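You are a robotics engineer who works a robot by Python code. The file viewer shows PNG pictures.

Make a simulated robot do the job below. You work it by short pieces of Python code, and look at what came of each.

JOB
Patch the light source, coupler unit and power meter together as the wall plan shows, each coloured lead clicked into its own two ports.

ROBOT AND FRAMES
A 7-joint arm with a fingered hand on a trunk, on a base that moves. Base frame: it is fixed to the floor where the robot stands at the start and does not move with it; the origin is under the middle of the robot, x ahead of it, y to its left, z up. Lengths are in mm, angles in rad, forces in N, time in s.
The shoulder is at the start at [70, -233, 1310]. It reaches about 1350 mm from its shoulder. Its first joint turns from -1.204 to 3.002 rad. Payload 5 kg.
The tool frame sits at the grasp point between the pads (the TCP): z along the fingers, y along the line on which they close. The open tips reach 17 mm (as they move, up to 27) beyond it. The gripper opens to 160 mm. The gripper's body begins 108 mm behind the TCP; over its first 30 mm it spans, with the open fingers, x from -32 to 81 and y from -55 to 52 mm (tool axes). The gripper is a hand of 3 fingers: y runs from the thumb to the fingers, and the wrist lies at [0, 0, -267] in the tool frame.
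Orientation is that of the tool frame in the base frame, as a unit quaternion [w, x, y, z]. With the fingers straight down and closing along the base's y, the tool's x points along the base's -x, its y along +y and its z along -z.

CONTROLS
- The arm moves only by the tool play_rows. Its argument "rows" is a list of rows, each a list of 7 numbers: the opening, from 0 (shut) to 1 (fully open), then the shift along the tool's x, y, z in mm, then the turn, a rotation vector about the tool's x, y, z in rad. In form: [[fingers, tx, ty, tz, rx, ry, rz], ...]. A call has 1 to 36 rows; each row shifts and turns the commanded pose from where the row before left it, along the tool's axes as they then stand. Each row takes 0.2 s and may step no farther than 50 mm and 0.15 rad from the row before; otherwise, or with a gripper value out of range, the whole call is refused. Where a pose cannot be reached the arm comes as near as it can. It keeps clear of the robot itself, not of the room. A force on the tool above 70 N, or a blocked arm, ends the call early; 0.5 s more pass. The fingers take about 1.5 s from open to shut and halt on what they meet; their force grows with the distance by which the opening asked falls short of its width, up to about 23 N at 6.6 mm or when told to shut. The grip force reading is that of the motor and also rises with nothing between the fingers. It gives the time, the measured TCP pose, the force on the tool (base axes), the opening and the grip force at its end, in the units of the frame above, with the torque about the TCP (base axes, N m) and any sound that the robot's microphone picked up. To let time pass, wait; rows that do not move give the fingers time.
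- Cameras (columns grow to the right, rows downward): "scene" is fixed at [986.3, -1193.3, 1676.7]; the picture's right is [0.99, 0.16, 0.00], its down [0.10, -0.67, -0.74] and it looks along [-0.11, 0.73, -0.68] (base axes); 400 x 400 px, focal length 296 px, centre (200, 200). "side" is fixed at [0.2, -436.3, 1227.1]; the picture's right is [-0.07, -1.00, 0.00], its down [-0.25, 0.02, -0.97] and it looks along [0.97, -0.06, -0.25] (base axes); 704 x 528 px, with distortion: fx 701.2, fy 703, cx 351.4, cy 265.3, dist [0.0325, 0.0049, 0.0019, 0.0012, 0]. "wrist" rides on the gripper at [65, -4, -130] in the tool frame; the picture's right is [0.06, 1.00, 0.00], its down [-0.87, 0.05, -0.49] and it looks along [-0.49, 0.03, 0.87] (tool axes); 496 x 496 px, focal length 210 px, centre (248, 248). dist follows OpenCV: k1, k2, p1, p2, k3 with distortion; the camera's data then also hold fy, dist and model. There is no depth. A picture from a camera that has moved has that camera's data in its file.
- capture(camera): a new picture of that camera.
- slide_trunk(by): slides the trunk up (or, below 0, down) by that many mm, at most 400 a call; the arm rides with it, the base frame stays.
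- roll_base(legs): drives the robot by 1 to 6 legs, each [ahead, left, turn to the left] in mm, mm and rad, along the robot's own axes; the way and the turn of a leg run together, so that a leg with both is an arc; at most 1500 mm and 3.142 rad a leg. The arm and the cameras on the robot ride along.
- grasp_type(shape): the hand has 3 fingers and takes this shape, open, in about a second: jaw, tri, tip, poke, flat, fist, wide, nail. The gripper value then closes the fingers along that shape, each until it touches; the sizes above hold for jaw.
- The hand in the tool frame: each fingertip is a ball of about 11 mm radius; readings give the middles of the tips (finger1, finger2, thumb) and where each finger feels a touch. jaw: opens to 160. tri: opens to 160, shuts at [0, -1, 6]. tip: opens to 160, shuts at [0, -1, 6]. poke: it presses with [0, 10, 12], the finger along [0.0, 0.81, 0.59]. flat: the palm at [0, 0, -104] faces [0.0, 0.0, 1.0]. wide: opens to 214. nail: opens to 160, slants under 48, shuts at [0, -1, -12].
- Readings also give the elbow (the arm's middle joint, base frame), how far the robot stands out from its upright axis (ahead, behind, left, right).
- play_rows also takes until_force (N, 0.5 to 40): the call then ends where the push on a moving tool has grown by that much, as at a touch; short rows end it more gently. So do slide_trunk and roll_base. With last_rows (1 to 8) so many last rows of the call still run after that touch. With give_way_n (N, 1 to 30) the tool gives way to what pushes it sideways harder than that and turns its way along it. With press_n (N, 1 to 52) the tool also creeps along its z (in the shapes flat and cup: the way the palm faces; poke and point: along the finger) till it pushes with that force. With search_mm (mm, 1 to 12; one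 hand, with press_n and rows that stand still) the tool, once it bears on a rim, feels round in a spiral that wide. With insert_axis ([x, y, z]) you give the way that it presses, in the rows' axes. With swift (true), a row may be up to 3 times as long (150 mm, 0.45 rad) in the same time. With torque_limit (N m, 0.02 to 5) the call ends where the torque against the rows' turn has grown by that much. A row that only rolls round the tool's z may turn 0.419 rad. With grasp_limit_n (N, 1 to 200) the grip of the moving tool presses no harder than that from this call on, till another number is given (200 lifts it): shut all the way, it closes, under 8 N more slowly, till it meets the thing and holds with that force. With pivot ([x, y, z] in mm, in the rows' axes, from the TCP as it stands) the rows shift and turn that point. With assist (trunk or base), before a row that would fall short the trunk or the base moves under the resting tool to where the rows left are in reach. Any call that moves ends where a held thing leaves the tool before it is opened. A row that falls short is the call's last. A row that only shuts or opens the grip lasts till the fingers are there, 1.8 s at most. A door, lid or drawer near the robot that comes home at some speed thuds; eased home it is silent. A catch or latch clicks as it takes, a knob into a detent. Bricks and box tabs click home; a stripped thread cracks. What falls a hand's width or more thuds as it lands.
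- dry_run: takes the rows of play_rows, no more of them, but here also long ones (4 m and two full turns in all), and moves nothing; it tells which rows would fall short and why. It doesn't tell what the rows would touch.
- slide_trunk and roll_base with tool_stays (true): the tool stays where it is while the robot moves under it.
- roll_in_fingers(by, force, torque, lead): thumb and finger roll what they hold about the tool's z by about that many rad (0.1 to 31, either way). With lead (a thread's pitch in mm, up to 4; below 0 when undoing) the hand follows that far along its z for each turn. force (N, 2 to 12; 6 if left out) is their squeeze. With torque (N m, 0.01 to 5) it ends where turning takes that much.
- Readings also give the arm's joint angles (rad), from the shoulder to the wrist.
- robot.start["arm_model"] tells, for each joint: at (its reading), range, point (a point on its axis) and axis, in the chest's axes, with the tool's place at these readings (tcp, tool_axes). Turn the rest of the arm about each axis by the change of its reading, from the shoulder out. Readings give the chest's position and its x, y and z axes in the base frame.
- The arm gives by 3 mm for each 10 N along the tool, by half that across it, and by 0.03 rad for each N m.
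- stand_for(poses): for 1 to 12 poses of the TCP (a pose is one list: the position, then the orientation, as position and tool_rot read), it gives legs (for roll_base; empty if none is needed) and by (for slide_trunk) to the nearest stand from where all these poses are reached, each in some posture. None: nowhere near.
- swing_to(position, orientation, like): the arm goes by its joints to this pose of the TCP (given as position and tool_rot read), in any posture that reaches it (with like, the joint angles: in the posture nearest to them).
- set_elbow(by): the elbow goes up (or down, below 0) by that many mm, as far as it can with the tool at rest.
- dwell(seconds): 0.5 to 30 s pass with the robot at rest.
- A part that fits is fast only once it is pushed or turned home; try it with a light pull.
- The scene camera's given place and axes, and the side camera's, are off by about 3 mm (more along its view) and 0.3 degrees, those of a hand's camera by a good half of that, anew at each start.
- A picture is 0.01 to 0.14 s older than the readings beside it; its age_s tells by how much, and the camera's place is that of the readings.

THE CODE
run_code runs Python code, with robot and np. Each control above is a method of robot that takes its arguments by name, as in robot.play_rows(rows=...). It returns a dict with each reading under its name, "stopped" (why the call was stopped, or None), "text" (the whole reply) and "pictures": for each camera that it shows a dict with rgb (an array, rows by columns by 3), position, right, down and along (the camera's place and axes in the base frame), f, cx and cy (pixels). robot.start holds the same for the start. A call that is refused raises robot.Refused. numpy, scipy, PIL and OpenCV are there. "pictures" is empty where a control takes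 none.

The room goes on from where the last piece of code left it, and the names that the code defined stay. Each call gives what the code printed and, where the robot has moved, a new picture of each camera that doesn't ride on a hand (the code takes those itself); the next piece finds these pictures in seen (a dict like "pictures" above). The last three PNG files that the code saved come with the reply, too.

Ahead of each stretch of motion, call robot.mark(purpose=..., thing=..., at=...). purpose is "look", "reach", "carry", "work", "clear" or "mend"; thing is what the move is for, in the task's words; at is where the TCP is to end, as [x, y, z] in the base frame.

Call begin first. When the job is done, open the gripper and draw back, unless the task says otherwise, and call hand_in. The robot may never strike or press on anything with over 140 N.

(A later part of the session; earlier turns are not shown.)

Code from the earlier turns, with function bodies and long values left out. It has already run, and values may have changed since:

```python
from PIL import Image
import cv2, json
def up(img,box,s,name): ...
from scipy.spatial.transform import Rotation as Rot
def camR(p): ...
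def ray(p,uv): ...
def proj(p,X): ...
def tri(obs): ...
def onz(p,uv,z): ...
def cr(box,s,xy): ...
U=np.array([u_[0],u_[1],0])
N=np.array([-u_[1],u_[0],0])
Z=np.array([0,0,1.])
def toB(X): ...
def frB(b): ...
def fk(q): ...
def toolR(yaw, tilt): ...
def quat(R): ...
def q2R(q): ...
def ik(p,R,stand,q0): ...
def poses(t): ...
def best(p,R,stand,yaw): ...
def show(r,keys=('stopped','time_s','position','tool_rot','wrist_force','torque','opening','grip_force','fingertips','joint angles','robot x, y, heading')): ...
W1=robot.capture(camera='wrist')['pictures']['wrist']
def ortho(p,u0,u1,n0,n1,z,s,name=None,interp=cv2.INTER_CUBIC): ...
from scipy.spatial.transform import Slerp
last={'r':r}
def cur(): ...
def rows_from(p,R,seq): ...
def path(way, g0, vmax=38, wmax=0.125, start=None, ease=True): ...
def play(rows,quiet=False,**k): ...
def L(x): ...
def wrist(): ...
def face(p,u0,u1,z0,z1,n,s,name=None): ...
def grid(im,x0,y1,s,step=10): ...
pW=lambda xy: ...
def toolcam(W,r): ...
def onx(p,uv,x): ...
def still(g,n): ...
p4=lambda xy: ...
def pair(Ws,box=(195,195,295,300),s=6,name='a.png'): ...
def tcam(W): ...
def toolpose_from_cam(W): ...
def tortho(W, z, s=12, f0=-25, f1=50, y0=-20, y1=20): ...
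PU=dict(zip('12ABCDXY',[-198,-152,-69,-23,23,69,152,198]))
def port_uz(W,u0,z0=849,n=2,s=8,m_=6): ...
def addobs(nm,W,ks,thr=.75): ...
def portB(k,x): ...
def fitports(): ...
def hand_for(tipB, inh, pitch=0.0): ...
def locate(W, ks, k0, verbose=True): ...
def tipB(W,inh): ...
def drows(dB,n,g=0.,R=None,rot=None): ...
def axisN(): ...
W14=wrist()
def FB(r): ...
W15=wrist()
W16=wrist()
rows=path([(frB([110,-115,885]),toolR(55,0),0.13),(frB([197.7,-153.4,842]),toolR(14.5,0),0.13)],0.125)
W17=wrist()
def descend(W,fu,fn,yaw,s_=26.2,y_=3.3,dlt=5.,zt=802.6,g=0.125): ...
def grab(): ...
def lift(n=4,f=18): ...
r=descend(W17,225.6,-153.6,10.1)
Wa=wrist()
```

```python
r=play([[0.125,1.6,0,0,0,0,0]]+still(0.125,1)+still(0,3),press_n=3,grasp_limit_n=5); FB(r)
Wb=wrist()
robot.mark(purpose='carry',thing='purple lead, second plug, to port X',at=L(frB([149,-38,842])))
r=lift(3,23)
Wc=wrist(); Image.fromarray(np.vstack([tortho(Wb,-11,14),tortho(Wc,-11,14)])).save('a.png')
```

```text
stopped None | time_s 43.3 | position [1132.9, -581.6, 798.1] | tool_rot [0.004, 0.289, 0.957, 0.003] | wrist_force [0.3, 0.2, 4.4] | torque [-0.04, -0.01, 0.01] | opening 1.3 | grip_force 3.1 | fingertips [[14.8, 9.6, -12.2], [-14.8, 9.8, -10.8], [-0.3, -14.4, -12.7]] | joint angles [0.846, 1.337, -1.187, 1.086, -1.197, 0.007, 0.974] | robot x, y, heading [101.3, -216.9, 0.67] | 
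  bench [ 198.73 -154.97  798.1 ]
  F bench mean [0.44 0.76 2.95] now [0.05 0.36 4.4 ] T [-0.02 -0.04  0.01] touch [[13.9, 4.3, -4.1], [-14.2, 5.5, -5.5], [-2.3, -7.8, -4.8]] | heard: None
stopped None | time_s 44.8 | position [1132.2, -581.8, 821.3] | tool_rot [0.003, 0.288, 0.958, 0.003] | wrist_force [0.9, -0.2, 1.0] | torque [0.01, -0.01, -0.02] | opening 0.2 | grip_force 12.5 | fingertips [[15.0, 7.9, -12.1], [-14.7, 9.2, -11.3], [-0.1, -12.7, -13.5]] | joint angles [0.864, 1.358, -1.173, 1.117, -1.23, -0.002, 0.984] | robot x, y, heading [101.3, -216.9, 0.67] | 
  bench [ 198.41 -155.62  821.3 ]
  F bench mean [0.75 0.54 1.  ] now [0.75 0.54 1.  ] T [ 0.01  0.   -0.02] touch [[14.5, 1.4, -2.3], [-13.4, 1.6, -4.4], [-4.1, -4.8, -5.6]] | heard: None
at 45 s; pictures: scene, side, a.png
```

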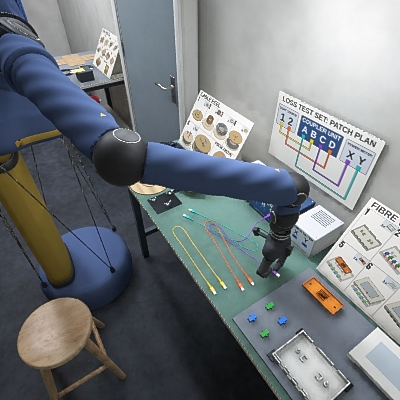

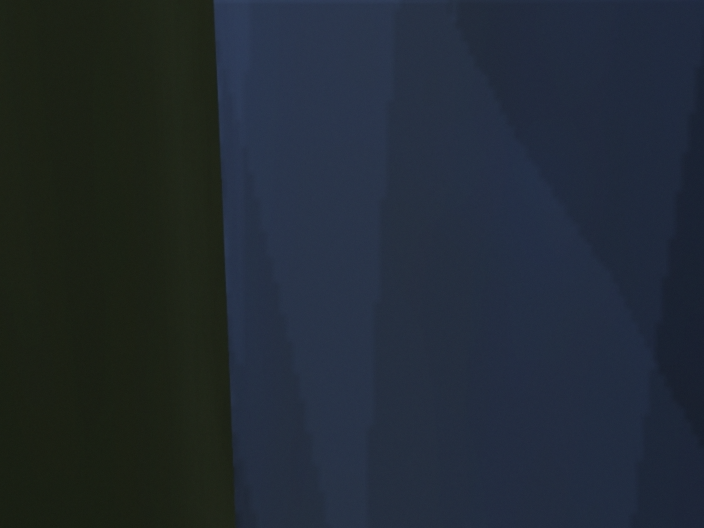

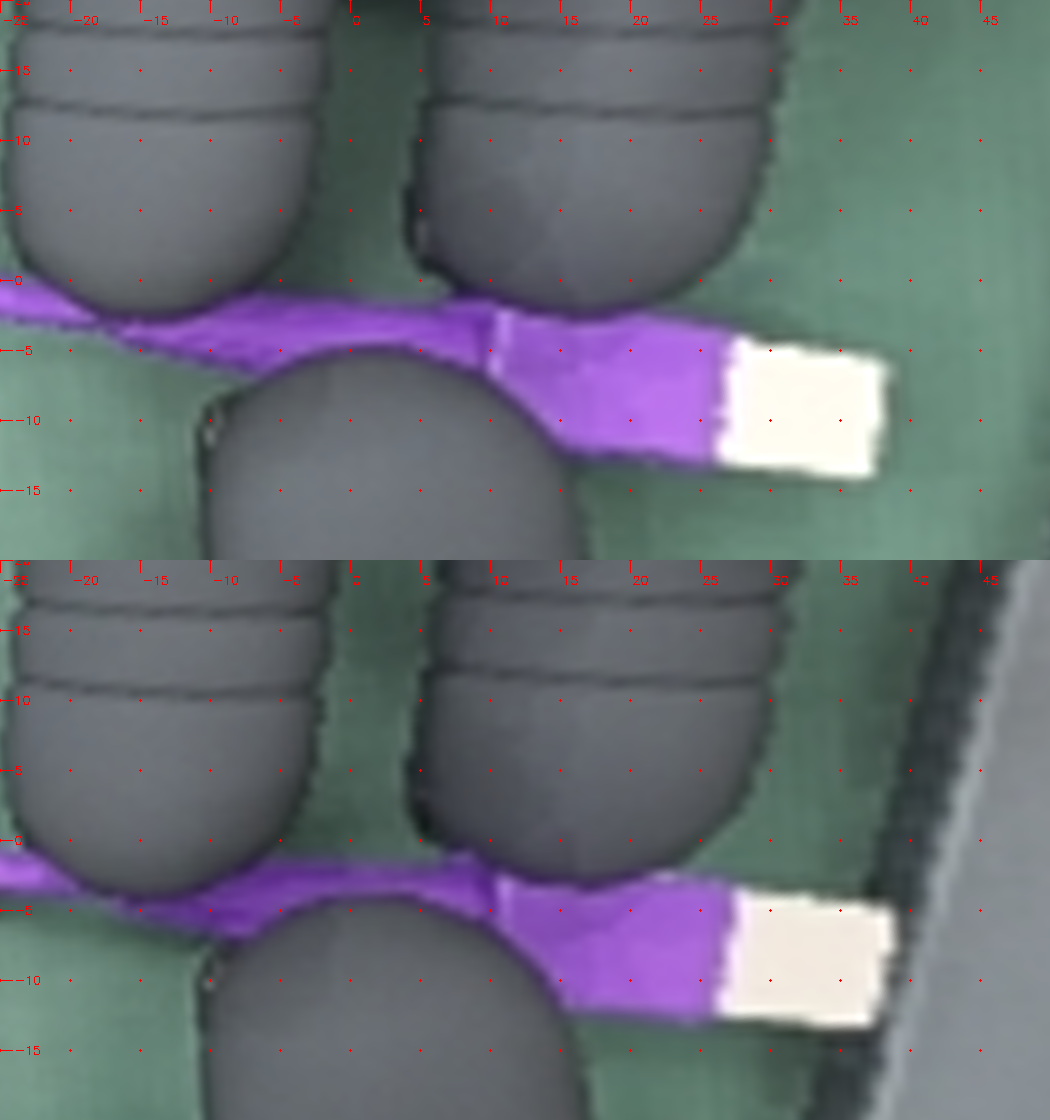

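```python
inh=(38.7,-9.0,-6.0,6.0)
p,R=hand_for([153.5,2.5-15,848.6],inh); print(toB(p))
rows=path([(frB([178,-120,845]),toolR(48,0),0),(frB([152,-75,845]),toolR(88,0),0),(p,R,0)],0,vmax=24,wmax=.12)
print(len(rows),robot.dry_run(rows=rows)['text'])
r=play(rows); FB(r)
def look_port(k,ks=None,name='b.png'):
    W=wrist(); 
    im1=tortho(W,-11,14,y0=-20,y1=8); im2=grid(face(W,PU[k]-36,PU[k]+39,828,866,2.5,14),PU[k]-36,866,14,5)
    w_=min(im1.shape[1],im2.shape[1])
    Image.fromarray(np.vstack([im1[:,:w_],im2[:,:w_]])).save(name)
    print('port at n=2.5',np.array(port_uz(W,PU[k]+1.3,n=2.5)))
    if ks:
        try: locate(W,ks,k)
        except Exception as e: print('no fit')
    print('tip',tipB(W,inh)); return W
PN=2.5
Wd=look_port('X','DXY'); up(Wd['rgb'],(0,0,496,496),2,'a.png')
```

```text
[148.59 -51.93 842.6 ]
13 every row is in reach
fingertips at the last pose, as now bent (base frame): [[1162.0, -482.0, 854.0], [1182.0, -459.0, 854.0], [1188.0, -485.0, 855.0]]
stopped None | time_s 47.9 | position [1177.9, -477.5, 842.0] | tool_rot [-0.002, -0.4, 0.917, -0.001] | wrist_force [-0.1, 0.2, -0.2] | torque [0.01, 0.06, 0.0] | opening 0.2 | grip_force 23.0 | fingertips [[15.0, 7.9, -12.1], [-15.8, 9.2, -11.1], [-0.1, -12.7, -13.5]] | joint angles [1.08, 1.204, -1.292, 1.005, -1.325, -0.052, -0.382] | robot x, y, heading [101.3, -216.9, 0.67] | 
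  bench [150.42 -52.36 842.  ]
  F bench mean [-0.22  0.06 -0.2 ] now [-0.22  0.06 -0.2 ] T [-0.04  0.05  0.  ] touch [[12.8, 1.0, -2.6], [-13.3, 1.8, -4.8], [-4.4, -4.7, -3.5]] | heard: None
port at n=2.5 [153.05 848.25   0.95]
  D 66.68 843.0 0.18
  X 153.18 849.25 0.95
  Y 198.8 849.12 0.96
  port X [153.12   2.5  848.13] sd [0.1  0.4  0.42] res [ 0.05 -0.38 -0.05  0.37  0.  ]
tip (array([154.39, -12.74, 848.61]), array([89.88, -0.27]))
at 48 s; pictures: scene, side, b.png, a.png
```

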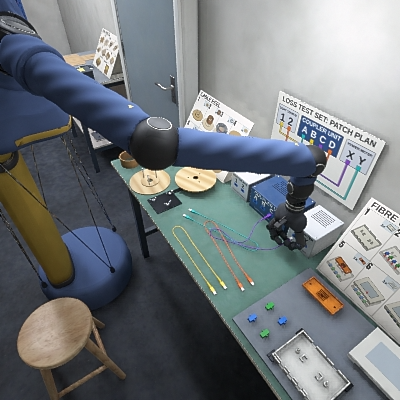

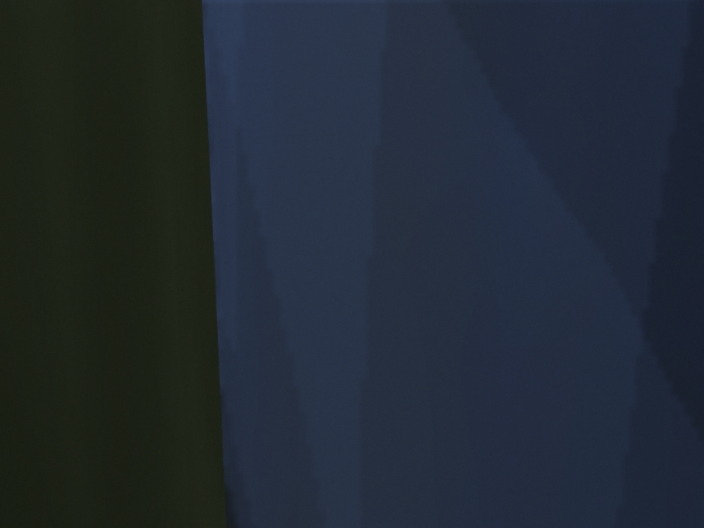

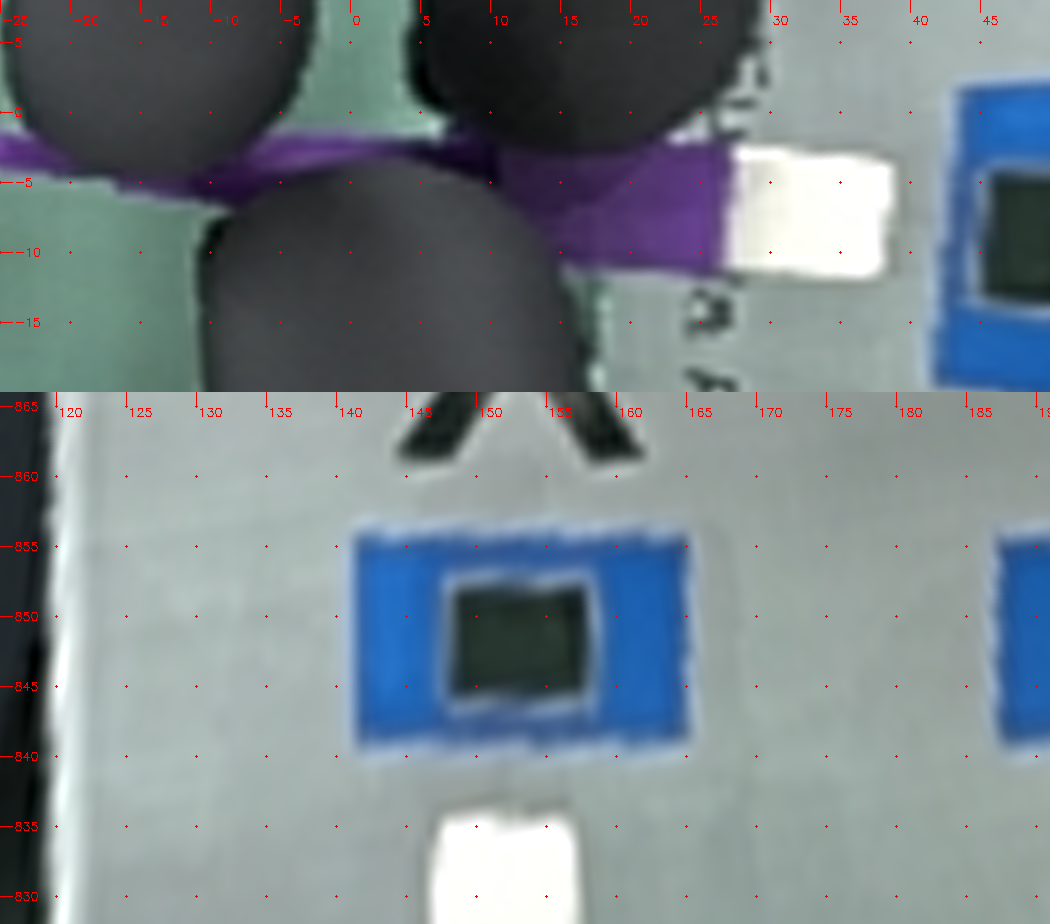

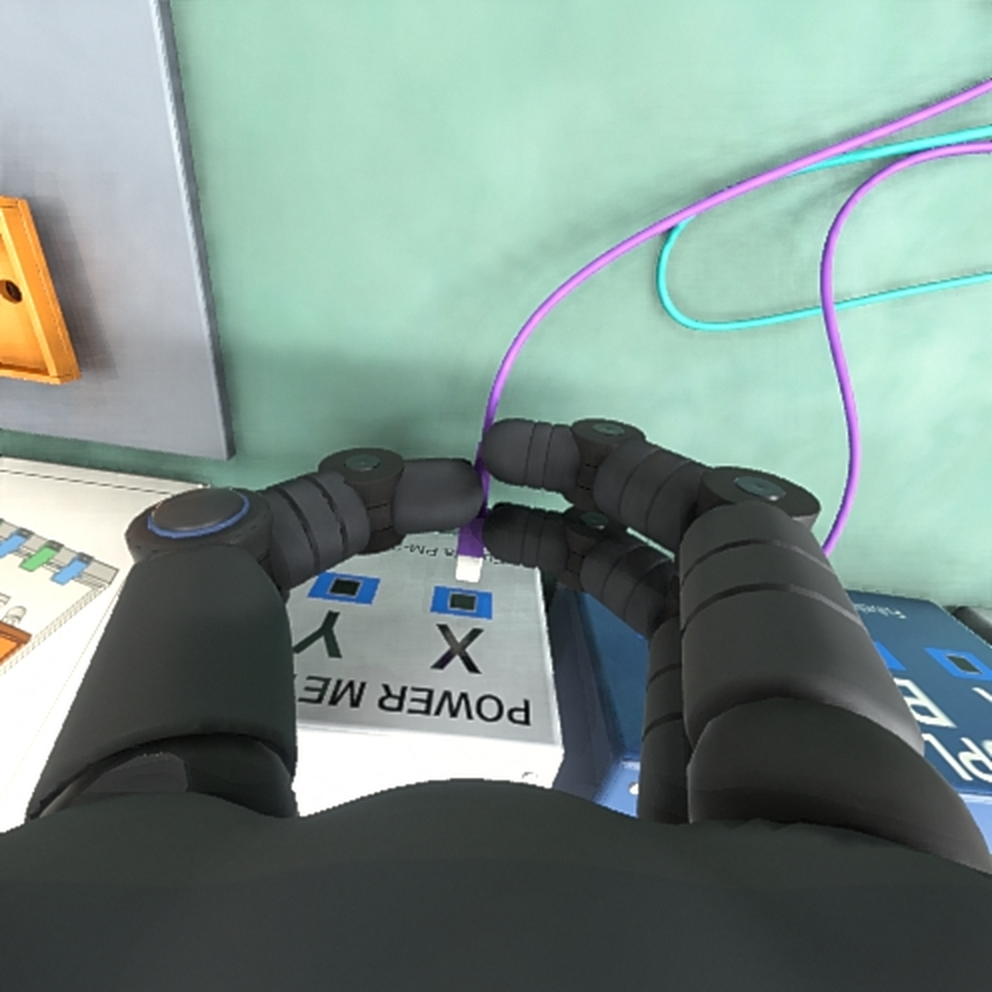

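```python
def to_mouth(W,port,inh,gap=1.5,n=3,bias=(0,0)):
    p0,R0=toolpose_from_cam(W)
    p1,R1=hand_for([port[0]+bias[0],port[1]-gap,port[2]+bias[1]],inh)
    print('move',toB(p1)-toB(p0),'turn',np.degrees(Rot.from_matrix(R1@R0.T).as_rotvec()))
    fr=Slerp([0,1],Rot.from_matrix([R0,R1]))
    seq=[(0,p0+(p1-p0)*a,fr(a).as_matrix()) for a in ([.4,.8,1.] if n==3 else np.arange(1,n+1)/n)]
    r=play(rows_from(p0,R0,seq)); FB(r); return r
def mouth_pic(k,name='b.png'):
    W=wrist(); Image.fromarray(grid(face(W,PU[k]-24,PU[k]+26,830,866,2.5,18),PU[k]-24,866,18,5)).save(name); print('tip',tipB(W,inh)); return W
inh=(38.8,-7.5,-6.2,4.5)
r=to_mouth(Wd,(153.1,2.5,848.2),inh)
We=mouth_pic('X')
```

```text
move [-0.74 13.92 -0.79] turn [ 0.22 -0.16 -1.38]
stopped None | time_s 48.7 | position [1186.7, -467.0, 842.2] | tool_rot [0.0, -0.392, 0.92, -0.001] | wrist_force [-0.9, 0.5, -1.5] | torque [-0.03, 0.01, -0.05] | opening 0.2 | grip_force 22.5 | fingertips [[15.0, 7.9, -12.1], [-15.8, 9.2, -11.1], [-0.1, -12.7, -13.5]] | joint angles [1.093, 1.18, -1.29, 0.972, -1.328, -0.059, -0.375] | robot x, y, heading [101.3, -216.9, 0.67] | 
  bench [148.37 -38.81 842.2 ]
  F bench mean [-0.97 -0.34 -1.5 ] now [-0.97 -0.34 -1.5 ] T [-0.03 -0.02 -0.05] touch [[13.5, 0.7, -2.4], [-12.9, 1.3, -4.8], [-3.6, -4.7, -4.8]] | heard: None
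tip (array([152.82,   1.41, 847.96]), array([90.36, -0.07]))
at 49 s; pictures: scene, side, b.png
```

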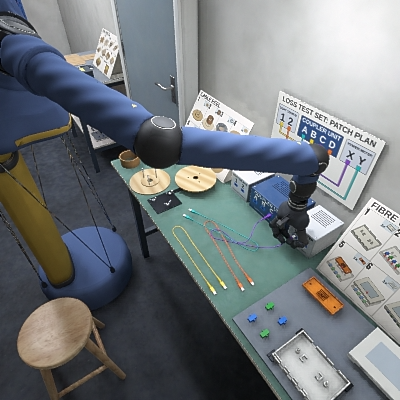

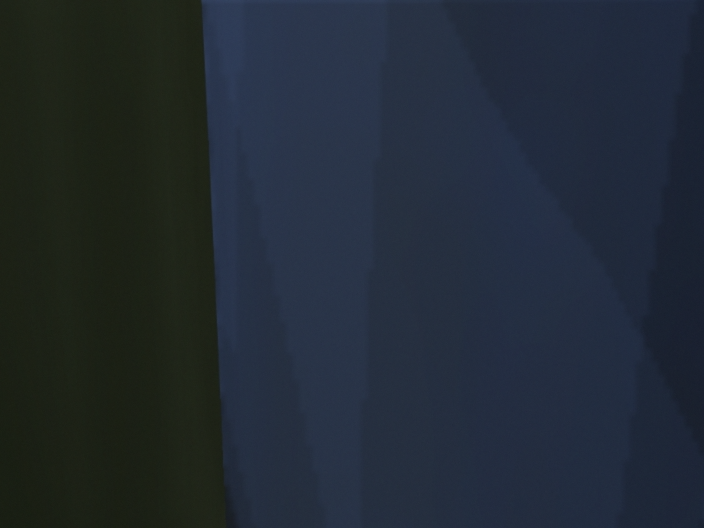

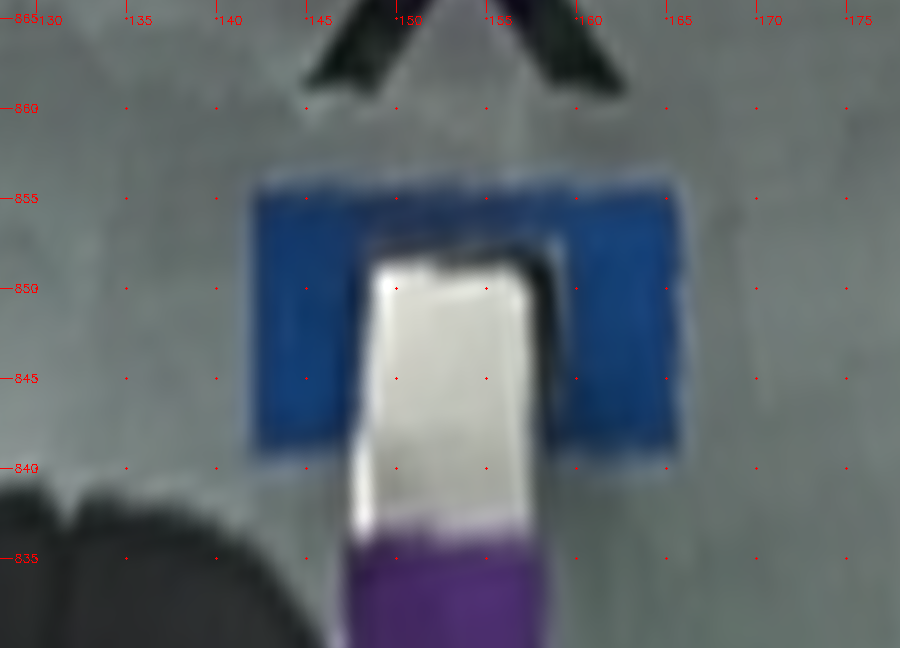

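```python
def white_len(W,inh):
    fs=np.arange(20,46,.1); d=np.tan(np.radians(inh[3])); out=[]
    for off in (-2,0,2):
        X=np.stack([-fs,inh[1]+off+(inh[0]-fs)*d,np.full_like(fs,-11)],-1)
        uv=proj(tcam(W),X).astype(np.float32)-.5
        out.append(cv2.remap(W['rgb'],uv[None,:,0],uv[None,:,1],cv2.INTER_LINEAR)[0].astype(float))
    c=np.mean(out,0); m=c.min(1); 
    sel=(fs<inh[0]+1.5); pk=m[sel].max(); ok=(m>pk*.62)&sel
    return (ok.sum()*.1, pk, fs[ok].min(), fs[ok].max())
def feed(du=0,dz=0):
    r=play(drows([du,1.0,dz],1)+drows([0,6,0],4),until_force=9); FB(r); W=wrist(); print('white',white_len(W,inh)); return W
def home(f=26,n=8):
    r=play(still(0,n),press_n=f,insert_axis=axisN()); FB(r); return r
print(white_len(We,inh))
robot.mark(purpose='work',thing='purple lead, second plug, into port X',at=L(frB([149,-24,842.5])))
Wf=feed(0.7,0.2)
if white_len(Wf,inh)[0]<8.8:
    r=home()
Wg=wrist(); pair([Wf,Wg],box=(195,205,295,325),s=7)
```

```text
(np.float64(11.100000000000001), np.float64(206.33333333333334), np.float64(27.400000000000105), np.float64(38.40000000000026))
stopped None | time_s 50.1 | position [1191.8, -465.1, 842.0] | tool_rot [0.001, -0.392, 0.92, -0.001] | wrist_force [-6.8, -4.9, 0.0] | torque [0.04, -0.06, 0.04] | opening 0.2 | grip_force 22.7 | fingertips [[14.7, 7.4, -11.4], [-15.1, 10.1, -10.5], [-0.1, -12.7, -13.5]] | joint angles [1.098, 1.166, -1.293, 0.944, -1.33, -0.063, -0.389] | robot x, y, heading [101.3, -216.9, 0.67] | 
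  bench [150.32 -33.73 842.  ]
  F bench mean [-0.82 -8.34  0.  ] now [-0.82 -8.34  0.  ] T [ 0.07 -0.01  0.04] touch [[13.4, -0.4, -2.9], [-14.3, 1.6, -6.4], [-3.5, -5.2, -3.2]] | heard: None
white (np.float64(8.200000000000001), np.float64(175.33333333333334), np.float64(27.400000000000105), np.float64(35.50000000000022))
stopped None | time_s 51.9 | position [1198.7, -459.4, 841.1] | tool_rot [0.0, -0.392, 0.92, -0.003] | wrist_force [-19.6, -13.5, 2.4] | torque [0.06, -0.17, 0.0] | opening 0.2 | grip_force 22.7 | fingertips [[13.9, 7.9, -11.0], [-15.1, 10.1, -10.5], [0.2, -11.9, -12.5]] | joint angles [1.112, 1.138, -1.297, 0.899, -1.337, -0.066, -0.405] | robot x, y, heading [101.3, -216.9, 0.67] | 
  bench [150.61 -24.79 841.1 ]
  F bench mean [ -2.07 -17.98   1.07] now [ -2.84 -23.63   2.4 ] T [ 0.17 -0.07  0.  ] touch [[13.1, 0.2, -3.6], [-13.5, 2.7, -8.6], [-3.8, -4.8, -5.2]] | heard: snap
at 52 s; pictures: scene, side, a.png
```

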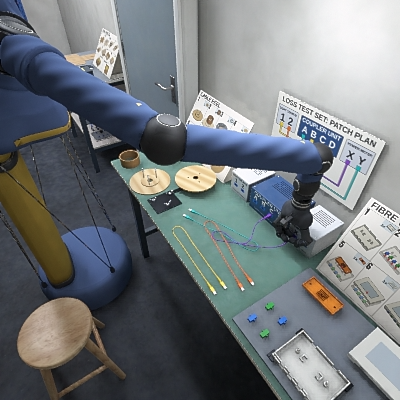

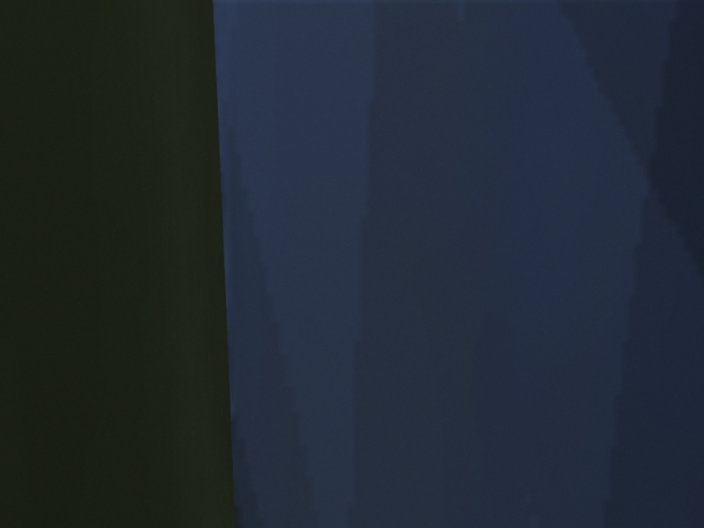

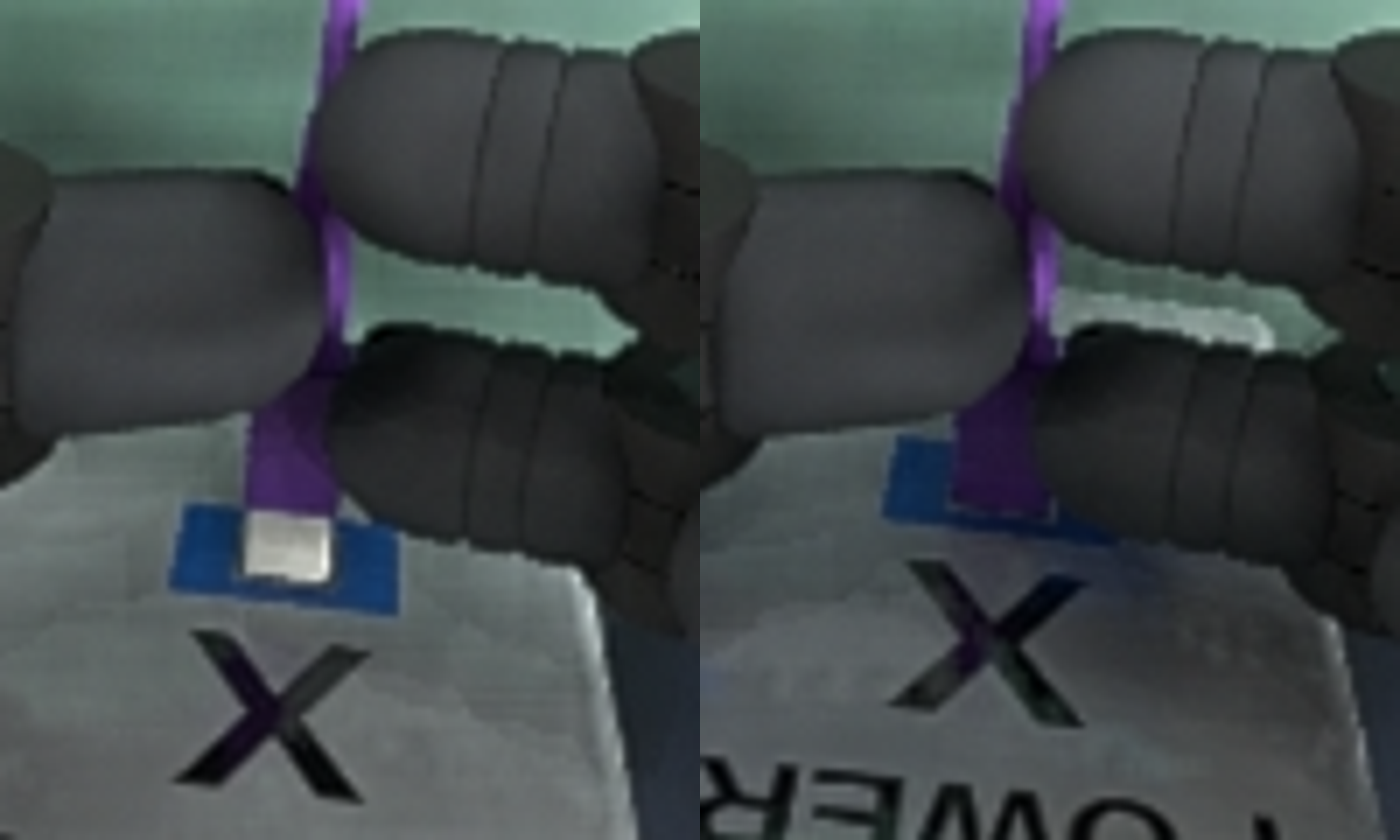

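```python
def pull(d=12.):
    r=play(drows([0,-d,0],4)+still(0,2)); FB(r); W=wrist(); return r,W
def holds(r,n_home):
    f=np.array(r['wrist_force'])@N; return f>2.0 and abs(toB(r['position'])[1]-n_home)<2.5
def letgo(thing):
    p=toB(cur()[0]); robot.mark(purpose='clear',thing=thing,at=L(frB(p+[0,-12,28])))
    r=play([[0.125,0,0,0,0,0,0]]+drows([0,-2,8],1,0.125)+drows([0,-7,20],1,0.125),quiet=True); FB(r); return r
nh=toB(cur()[0])[1]
r,Wh=pull(); pair([Wg,Wh],box=(195,205,295,325),s=5,name='c.png')
if holds(r,nh):
    letgo('purple lead, second plug')
    robot.mark(purpose='reach',thing='teal lead, first plug',at=L(frB([-177,-218,800])))
    rows=path([(frB([90,-90,920]),toolR(112,0),0.13),(frB([-30,-160,925]),toolR(150,0),0.13)],0.125)
    print(robot.dry_run(rows=rows)['text']); r=play(rows)
    Wi=wrist(); up(Wi['rgb'],(0,0,496,496),2,'a.png')
    Image.fromarray(grid(ortho(Wi,-250,-150,-290,-200,811,10),-250,-200,10)).save('b.png')
```

```text
stopped None | time_s 53.2 | position [1197.5, -458.9, 842.5] | tool_rot [0.002, -0.392, 0.92, -0.001] | wrist_force [5.4, 2.0, 0.1] | torque [-0.07, 0.07, -0.06] | opening 0.2 | grip_force 21.9 | fingertips [[16.0, 8.5, -10.7], [-15.3, 9.2, -10.8], [0.4, -13.1, -13.6]] | joint angles [1.105, 1.155, -1.29, 0.93, -1.333, -0.066, -0.393] | robot x, y, heading [101.4, -216.8, 0.672] | 
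  bench [149.44 -25.36 842.5 ]
  F bench mean [1.65 4.38 0.35] now [2.07 5.37 0.1 ] T [-0.1  -0.01 -0.06] touch [[13.8, -0.3, -2.6], [-14.1, 1.9, -7.0], [-4.6, -5.5, -5.2]] | heard: None
  F bench mean [-0.42 -0.03 -0.1 ] now [-0.42 -0.03 -0.1 ] T [0.   0.   0.02] touch None | heard: None
every row is in reach
fingertips at the last pose, as now bent (base frame): [[960.0, -433.0, 935.0], [954.0, -403.0, 935.0], [1000.0, -410.0, 937.0]]
stopped None | time_s 59.4 | position [975.6, -414.4, 924.3] | tool_rot [-0.001, 0.772, -0.636, -0.001] | wrist_force [-0.7, -0.6, 0.4] | torque [0.02, 0.04, 0.01] | opening 17.7 | grip_force 0.0 | fingertips [[14.6, 20.9, -11.3], [-14.9, 20.8, -10.9], [-0.9, -22.2, -13.2]] | joint angles [1.033, 1.473, -1.257, 1.775, -1.361, -0.099, -0.808] | robot x, y, heading [101.3, -216.9, 0.67] | 
  bench [ -30.72 -162.34  924.3 ]
at 59 s; pictures: scene, side, c.png, a.png, b.png
```

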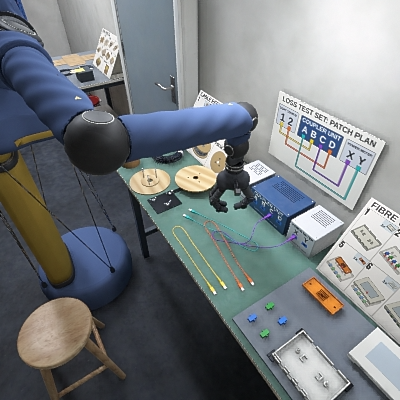

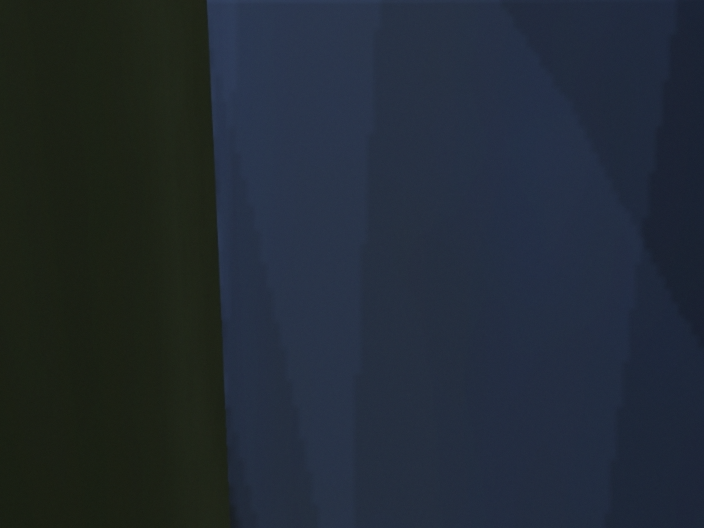

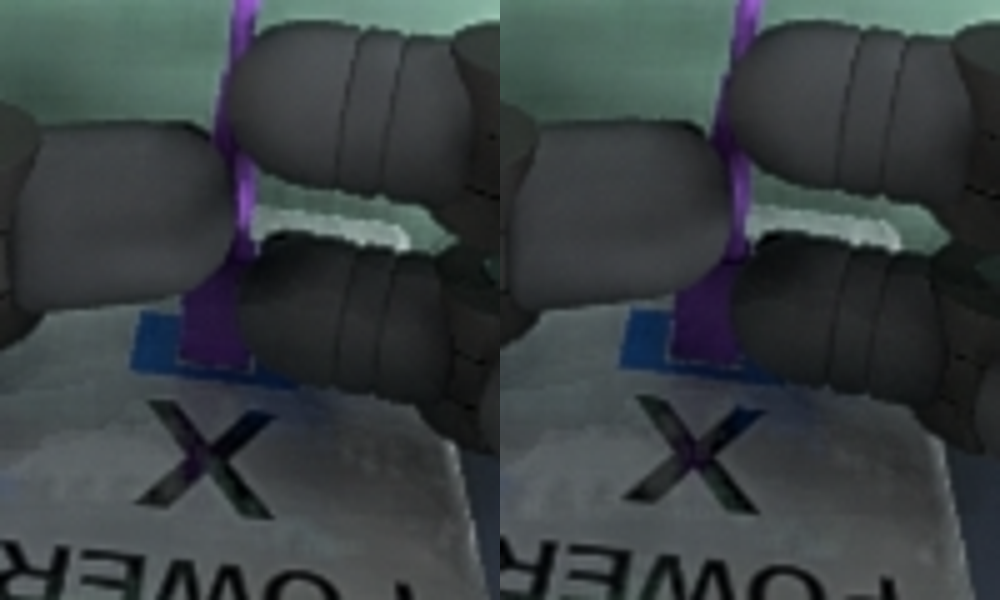

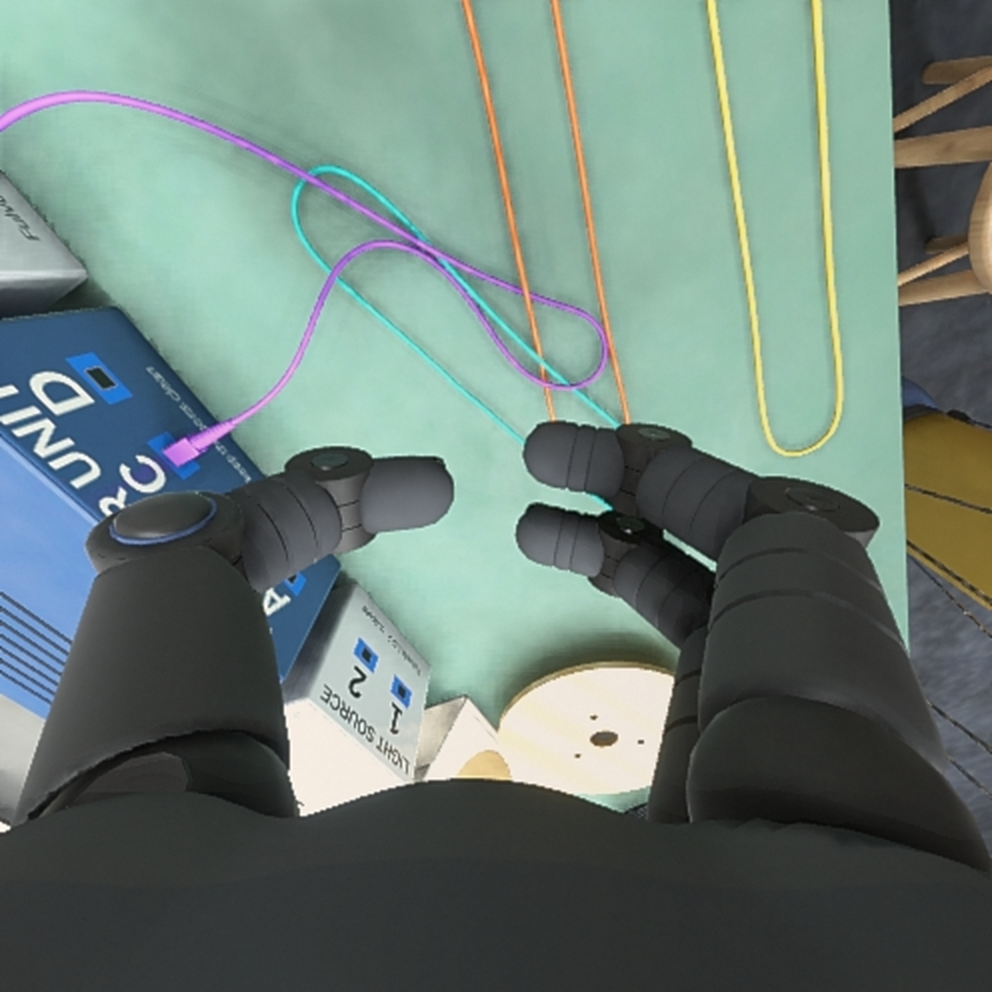

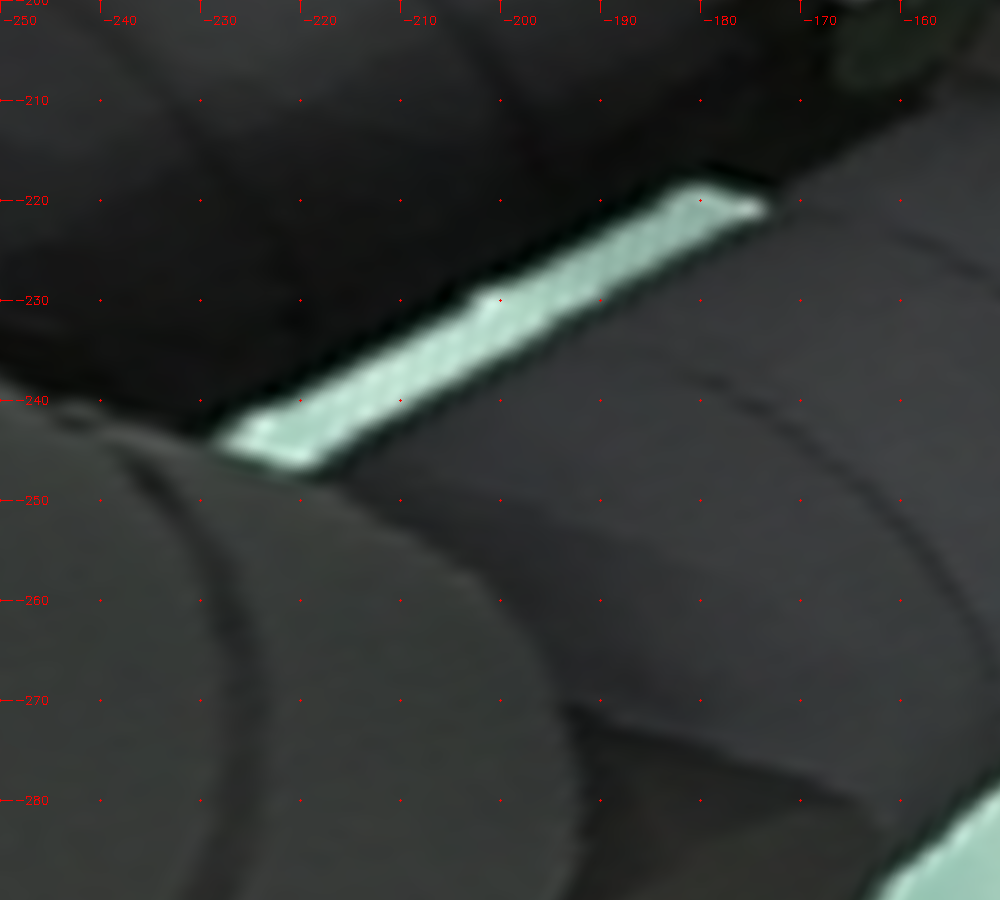

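```python
rows=path([(frB([-135,-205,880]),toolR(190,0),0.125),(frB([-174.5,-218,838]),toolR(205,0),0.125)],0.13)
print(robot.dry_run(rows=rows)['text']); r=play(rows)
Wj=wrist(); up(Wj['rgb'],(0,0,496,496),2,'a.png')
Image.fromarray(grid(ortho(Wj,-235,-135,-255,-190,810.5,10),-235,-190,10)).save('b.png')
```

```text
every row is in reach
fingertips at the last pose, as now bent (base frame): [[846.0, -369.0, 849.0], [819.0, -357.0, 849.0], [849.0, -323.0, 851.0]]
stopped None | time_s 61.6 | position [841.0, -345.3, 836.9] | tool_rot [0.002, 0.979, -0.204, -0.001] | wrist_force [-0.9, -0.1, -0.3] | torque [-0.01, 0.04, 0.02] | opening 17.7 | grip_force 0.1 | fingertips [[14.6, 20.9, -11.3], [-14.9, 20.8, -10.9], [-0.9, -22.2, -13.2]] | joint angles [0.962, 1.422, -1.403, 2.026, -1.216, -0.271, -1.511] | robot x, y, heading [101.3, -216.9, 0.67] | 
  bench [-171.58 -217.57  836.9 ]
at 62 s; pictures: scene, side, a.png, b.png
```

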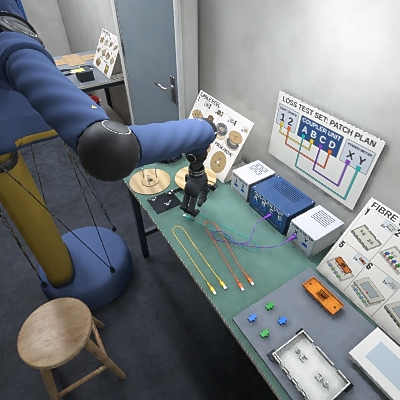

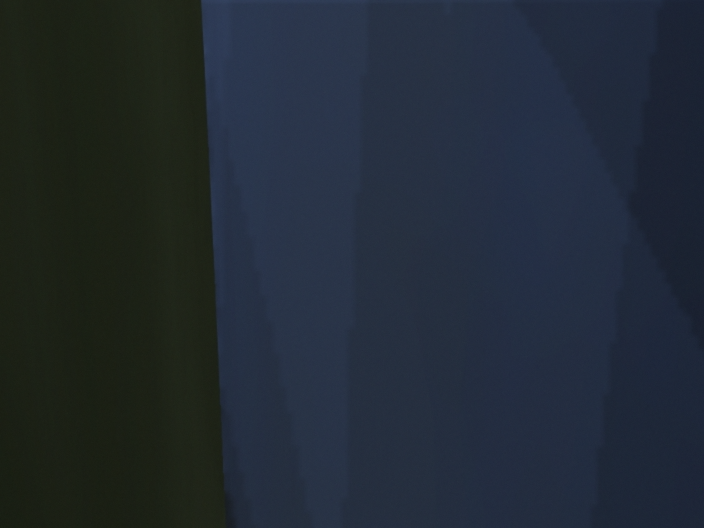

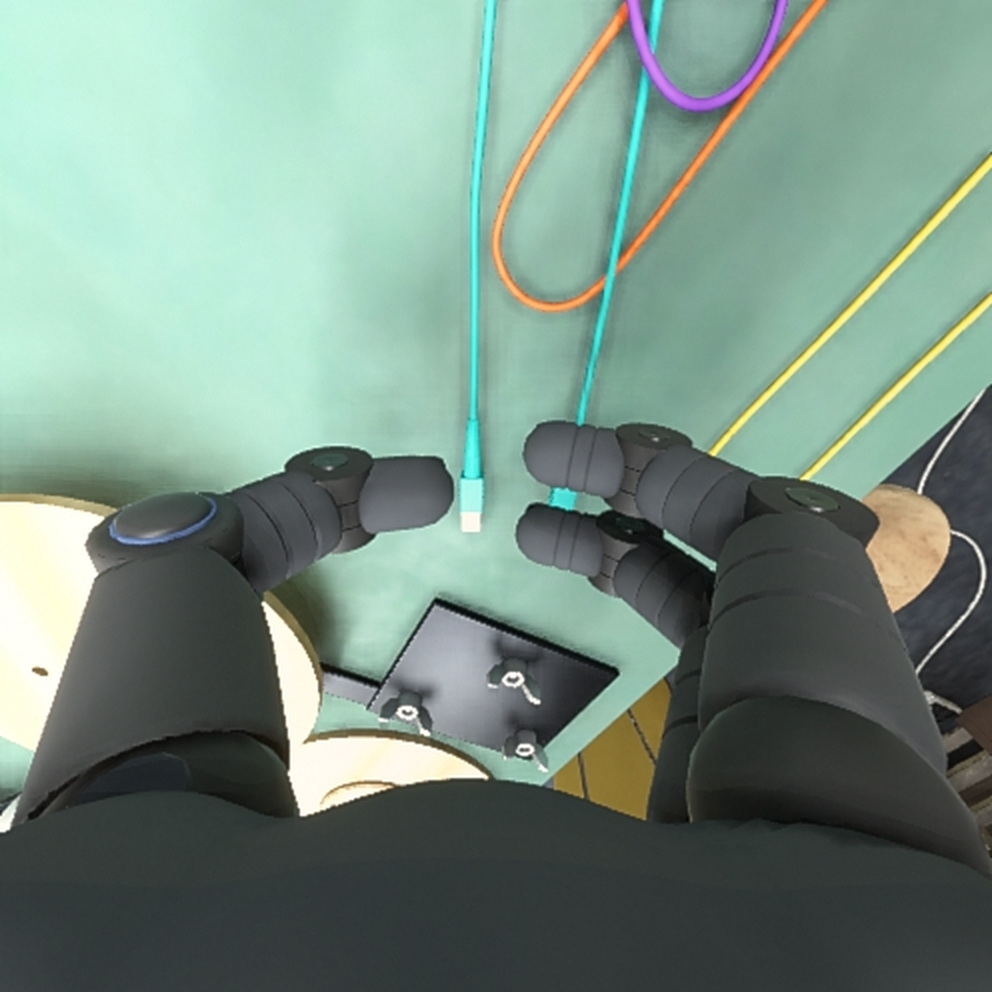

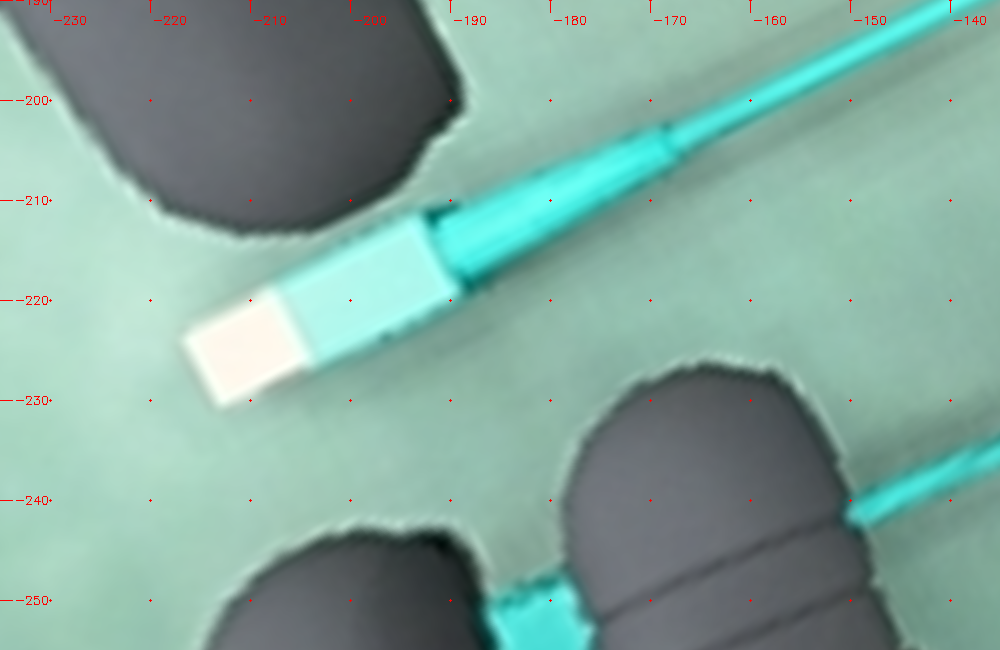

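```python
r=descend(Wj,-205.7,-222.8,206.6,s_=26.6,zt=801.3)
Wa=wrist(); Image.fromarray(tortho(Wa,-11,14)).save('a.png'); print(toB(toolpose_from_cam(Wa)[0]))
```

```text
descend by [ -6.4    3.04 -35.12]
  F bench mean [-0.59  0.39  0.4 ] now [-0.59  0.39  0.4 ] T [-0.01 -0.02 -0.01] touch [None, [-15.7, 34.4, -5.7], None] | heard: None
stopped None | time_s 64.2 | position [839.4, -337.5, 801.9] | tool_rot [-0.001, 0.989, -0.15, -0.002] | wrist_force [1.1, 1.7, 3.2] | torque [-0.05, 0.09, 0.02] | opening 19.6 | grip_force 0.1 | fingertips [[14.6, 20.9, -11.3], [-15.2, 19.4, -11.8], [-0.9, -22.2, -13.2]] | joint angles [0.922, 1.389, -1.421, 1.988, -1.155, -0.297, -1.644] | robot x, y, heading [101.3, -216.9, 0.67] | 
  bench [-178.48 -213.62  801.9 ]
  F bench mean [-0.34  0.28  2.18] now [-0.55  1.95  3.2 ] T [-0.1   0.02  0.02] touch [None, [-15.4, 34.6, -6.2], None] | heard: None
[-179.9  -212.24  801.99]
at 64 s; pictures: scene, side, a.png
```

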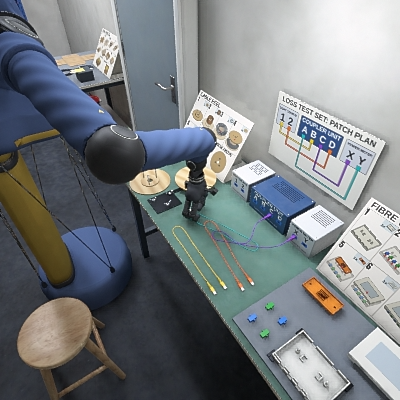

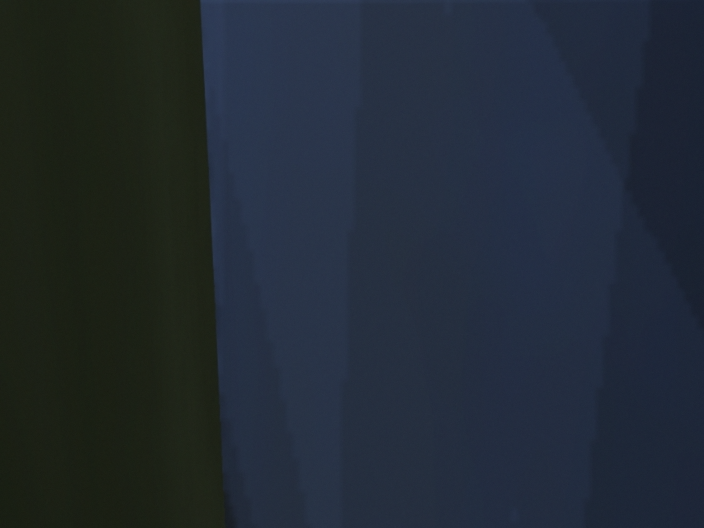

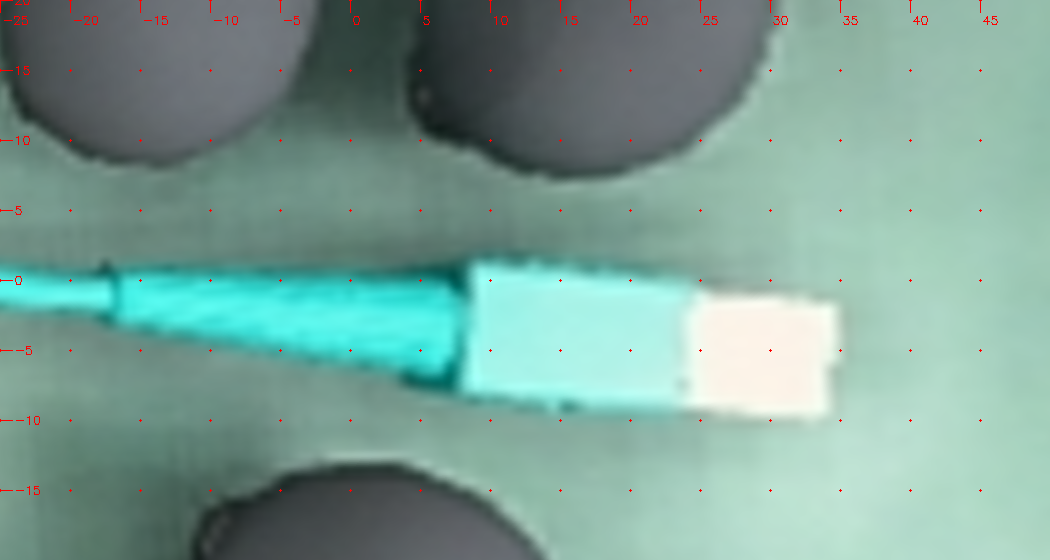

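```python
r=play([[0.08,0,-1.5,0,0,0,0]]+still(0.08,6),press_n=3); FB(r)
Wa=wrist(); Image.fromarray(tortho(Wa,-11,14)).save('a.png'); print(toB(toolpose_from_cam(Wa)[0]))
```

```text
stopped None | time_s 65.8 | position [839.3, -336.8, 801.6] | tool_rot [-0.001, 0.989, -0.15, -0.002] | wrist_force [0.0, 1.3, 3.3] | torque [-0.1, 0.11, -0.02] | opening 13.3 | grip_force 0.1 | fingertips [[15.1, 17.2, -11.9], [-14.4, 16.2, -11.7], [-0.4, -19.6, -12.5]] | joint angles [0.92, 1.386, -1.421, 1.983, -1.157, -0.297, -1.644] | robot x, y, heading [101.3, -216.9, 0.67] | 
  bench [-179.07 -213.23  801.6 ]
  F bench mean [-0.03  0.43  2.04] now [-0.97  0.86  3.3 ] T [-0.15 -0.   -0.02] touch [None, [-16.1, 36.9, -7.4], None] | heard: None
[-180.33 -212.07  800.26]
at 66 s; pictures: scene, side, a.png
```

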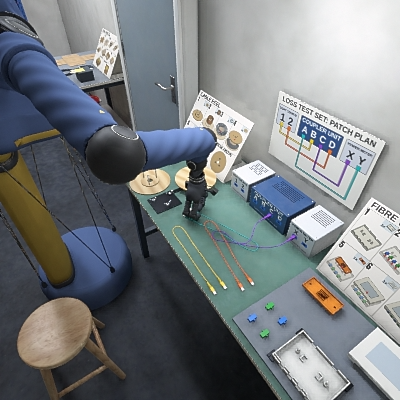

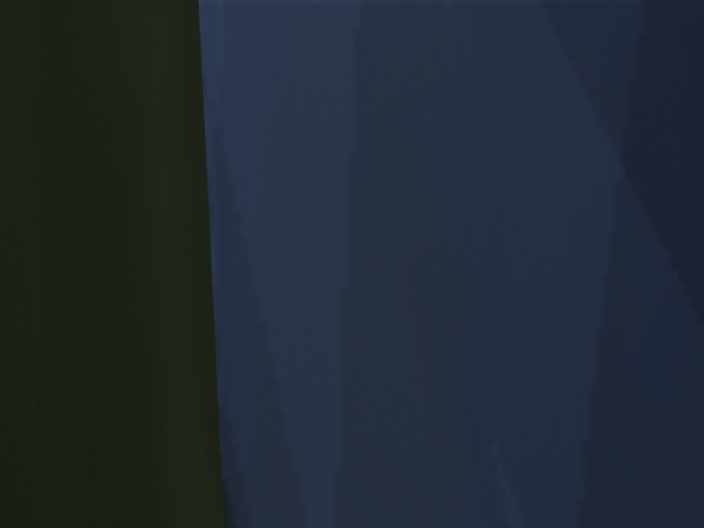

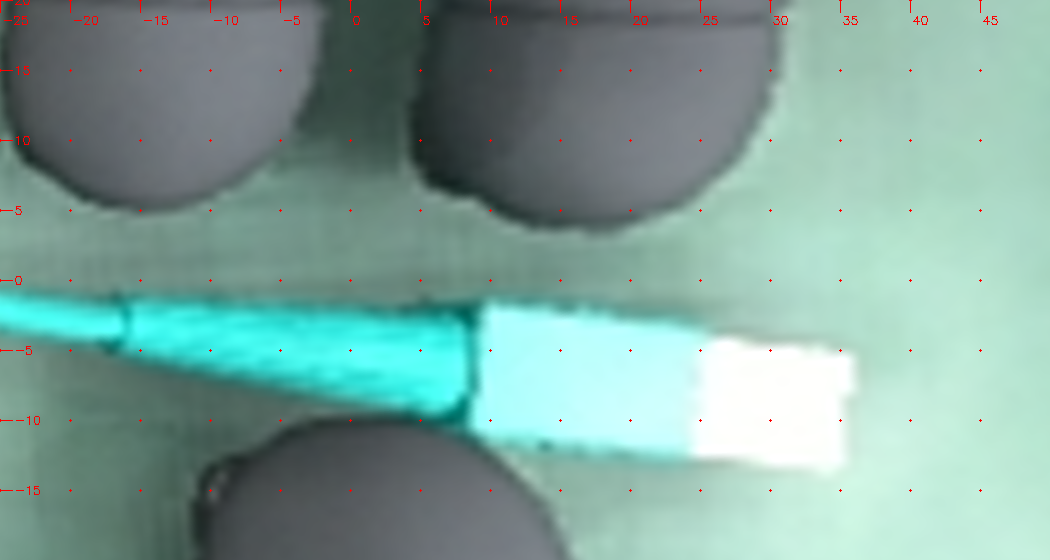

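```python
Wa=wrist(); up(Wa['rgb'],(0,0,496,496),2,'a.png')
Image.fromarray(grid(ortho(Wa,-235,-135,-275,-190,810.5,10),-235,-190,10)).save('b.png')
Image.fromarray(grid(ortho(W1,-235,-135,-275,-190,810.5,10),-235,-190,10)).save('c.png')
```

```text
at 66 s; pictures: a.png, b.png, c.png
```

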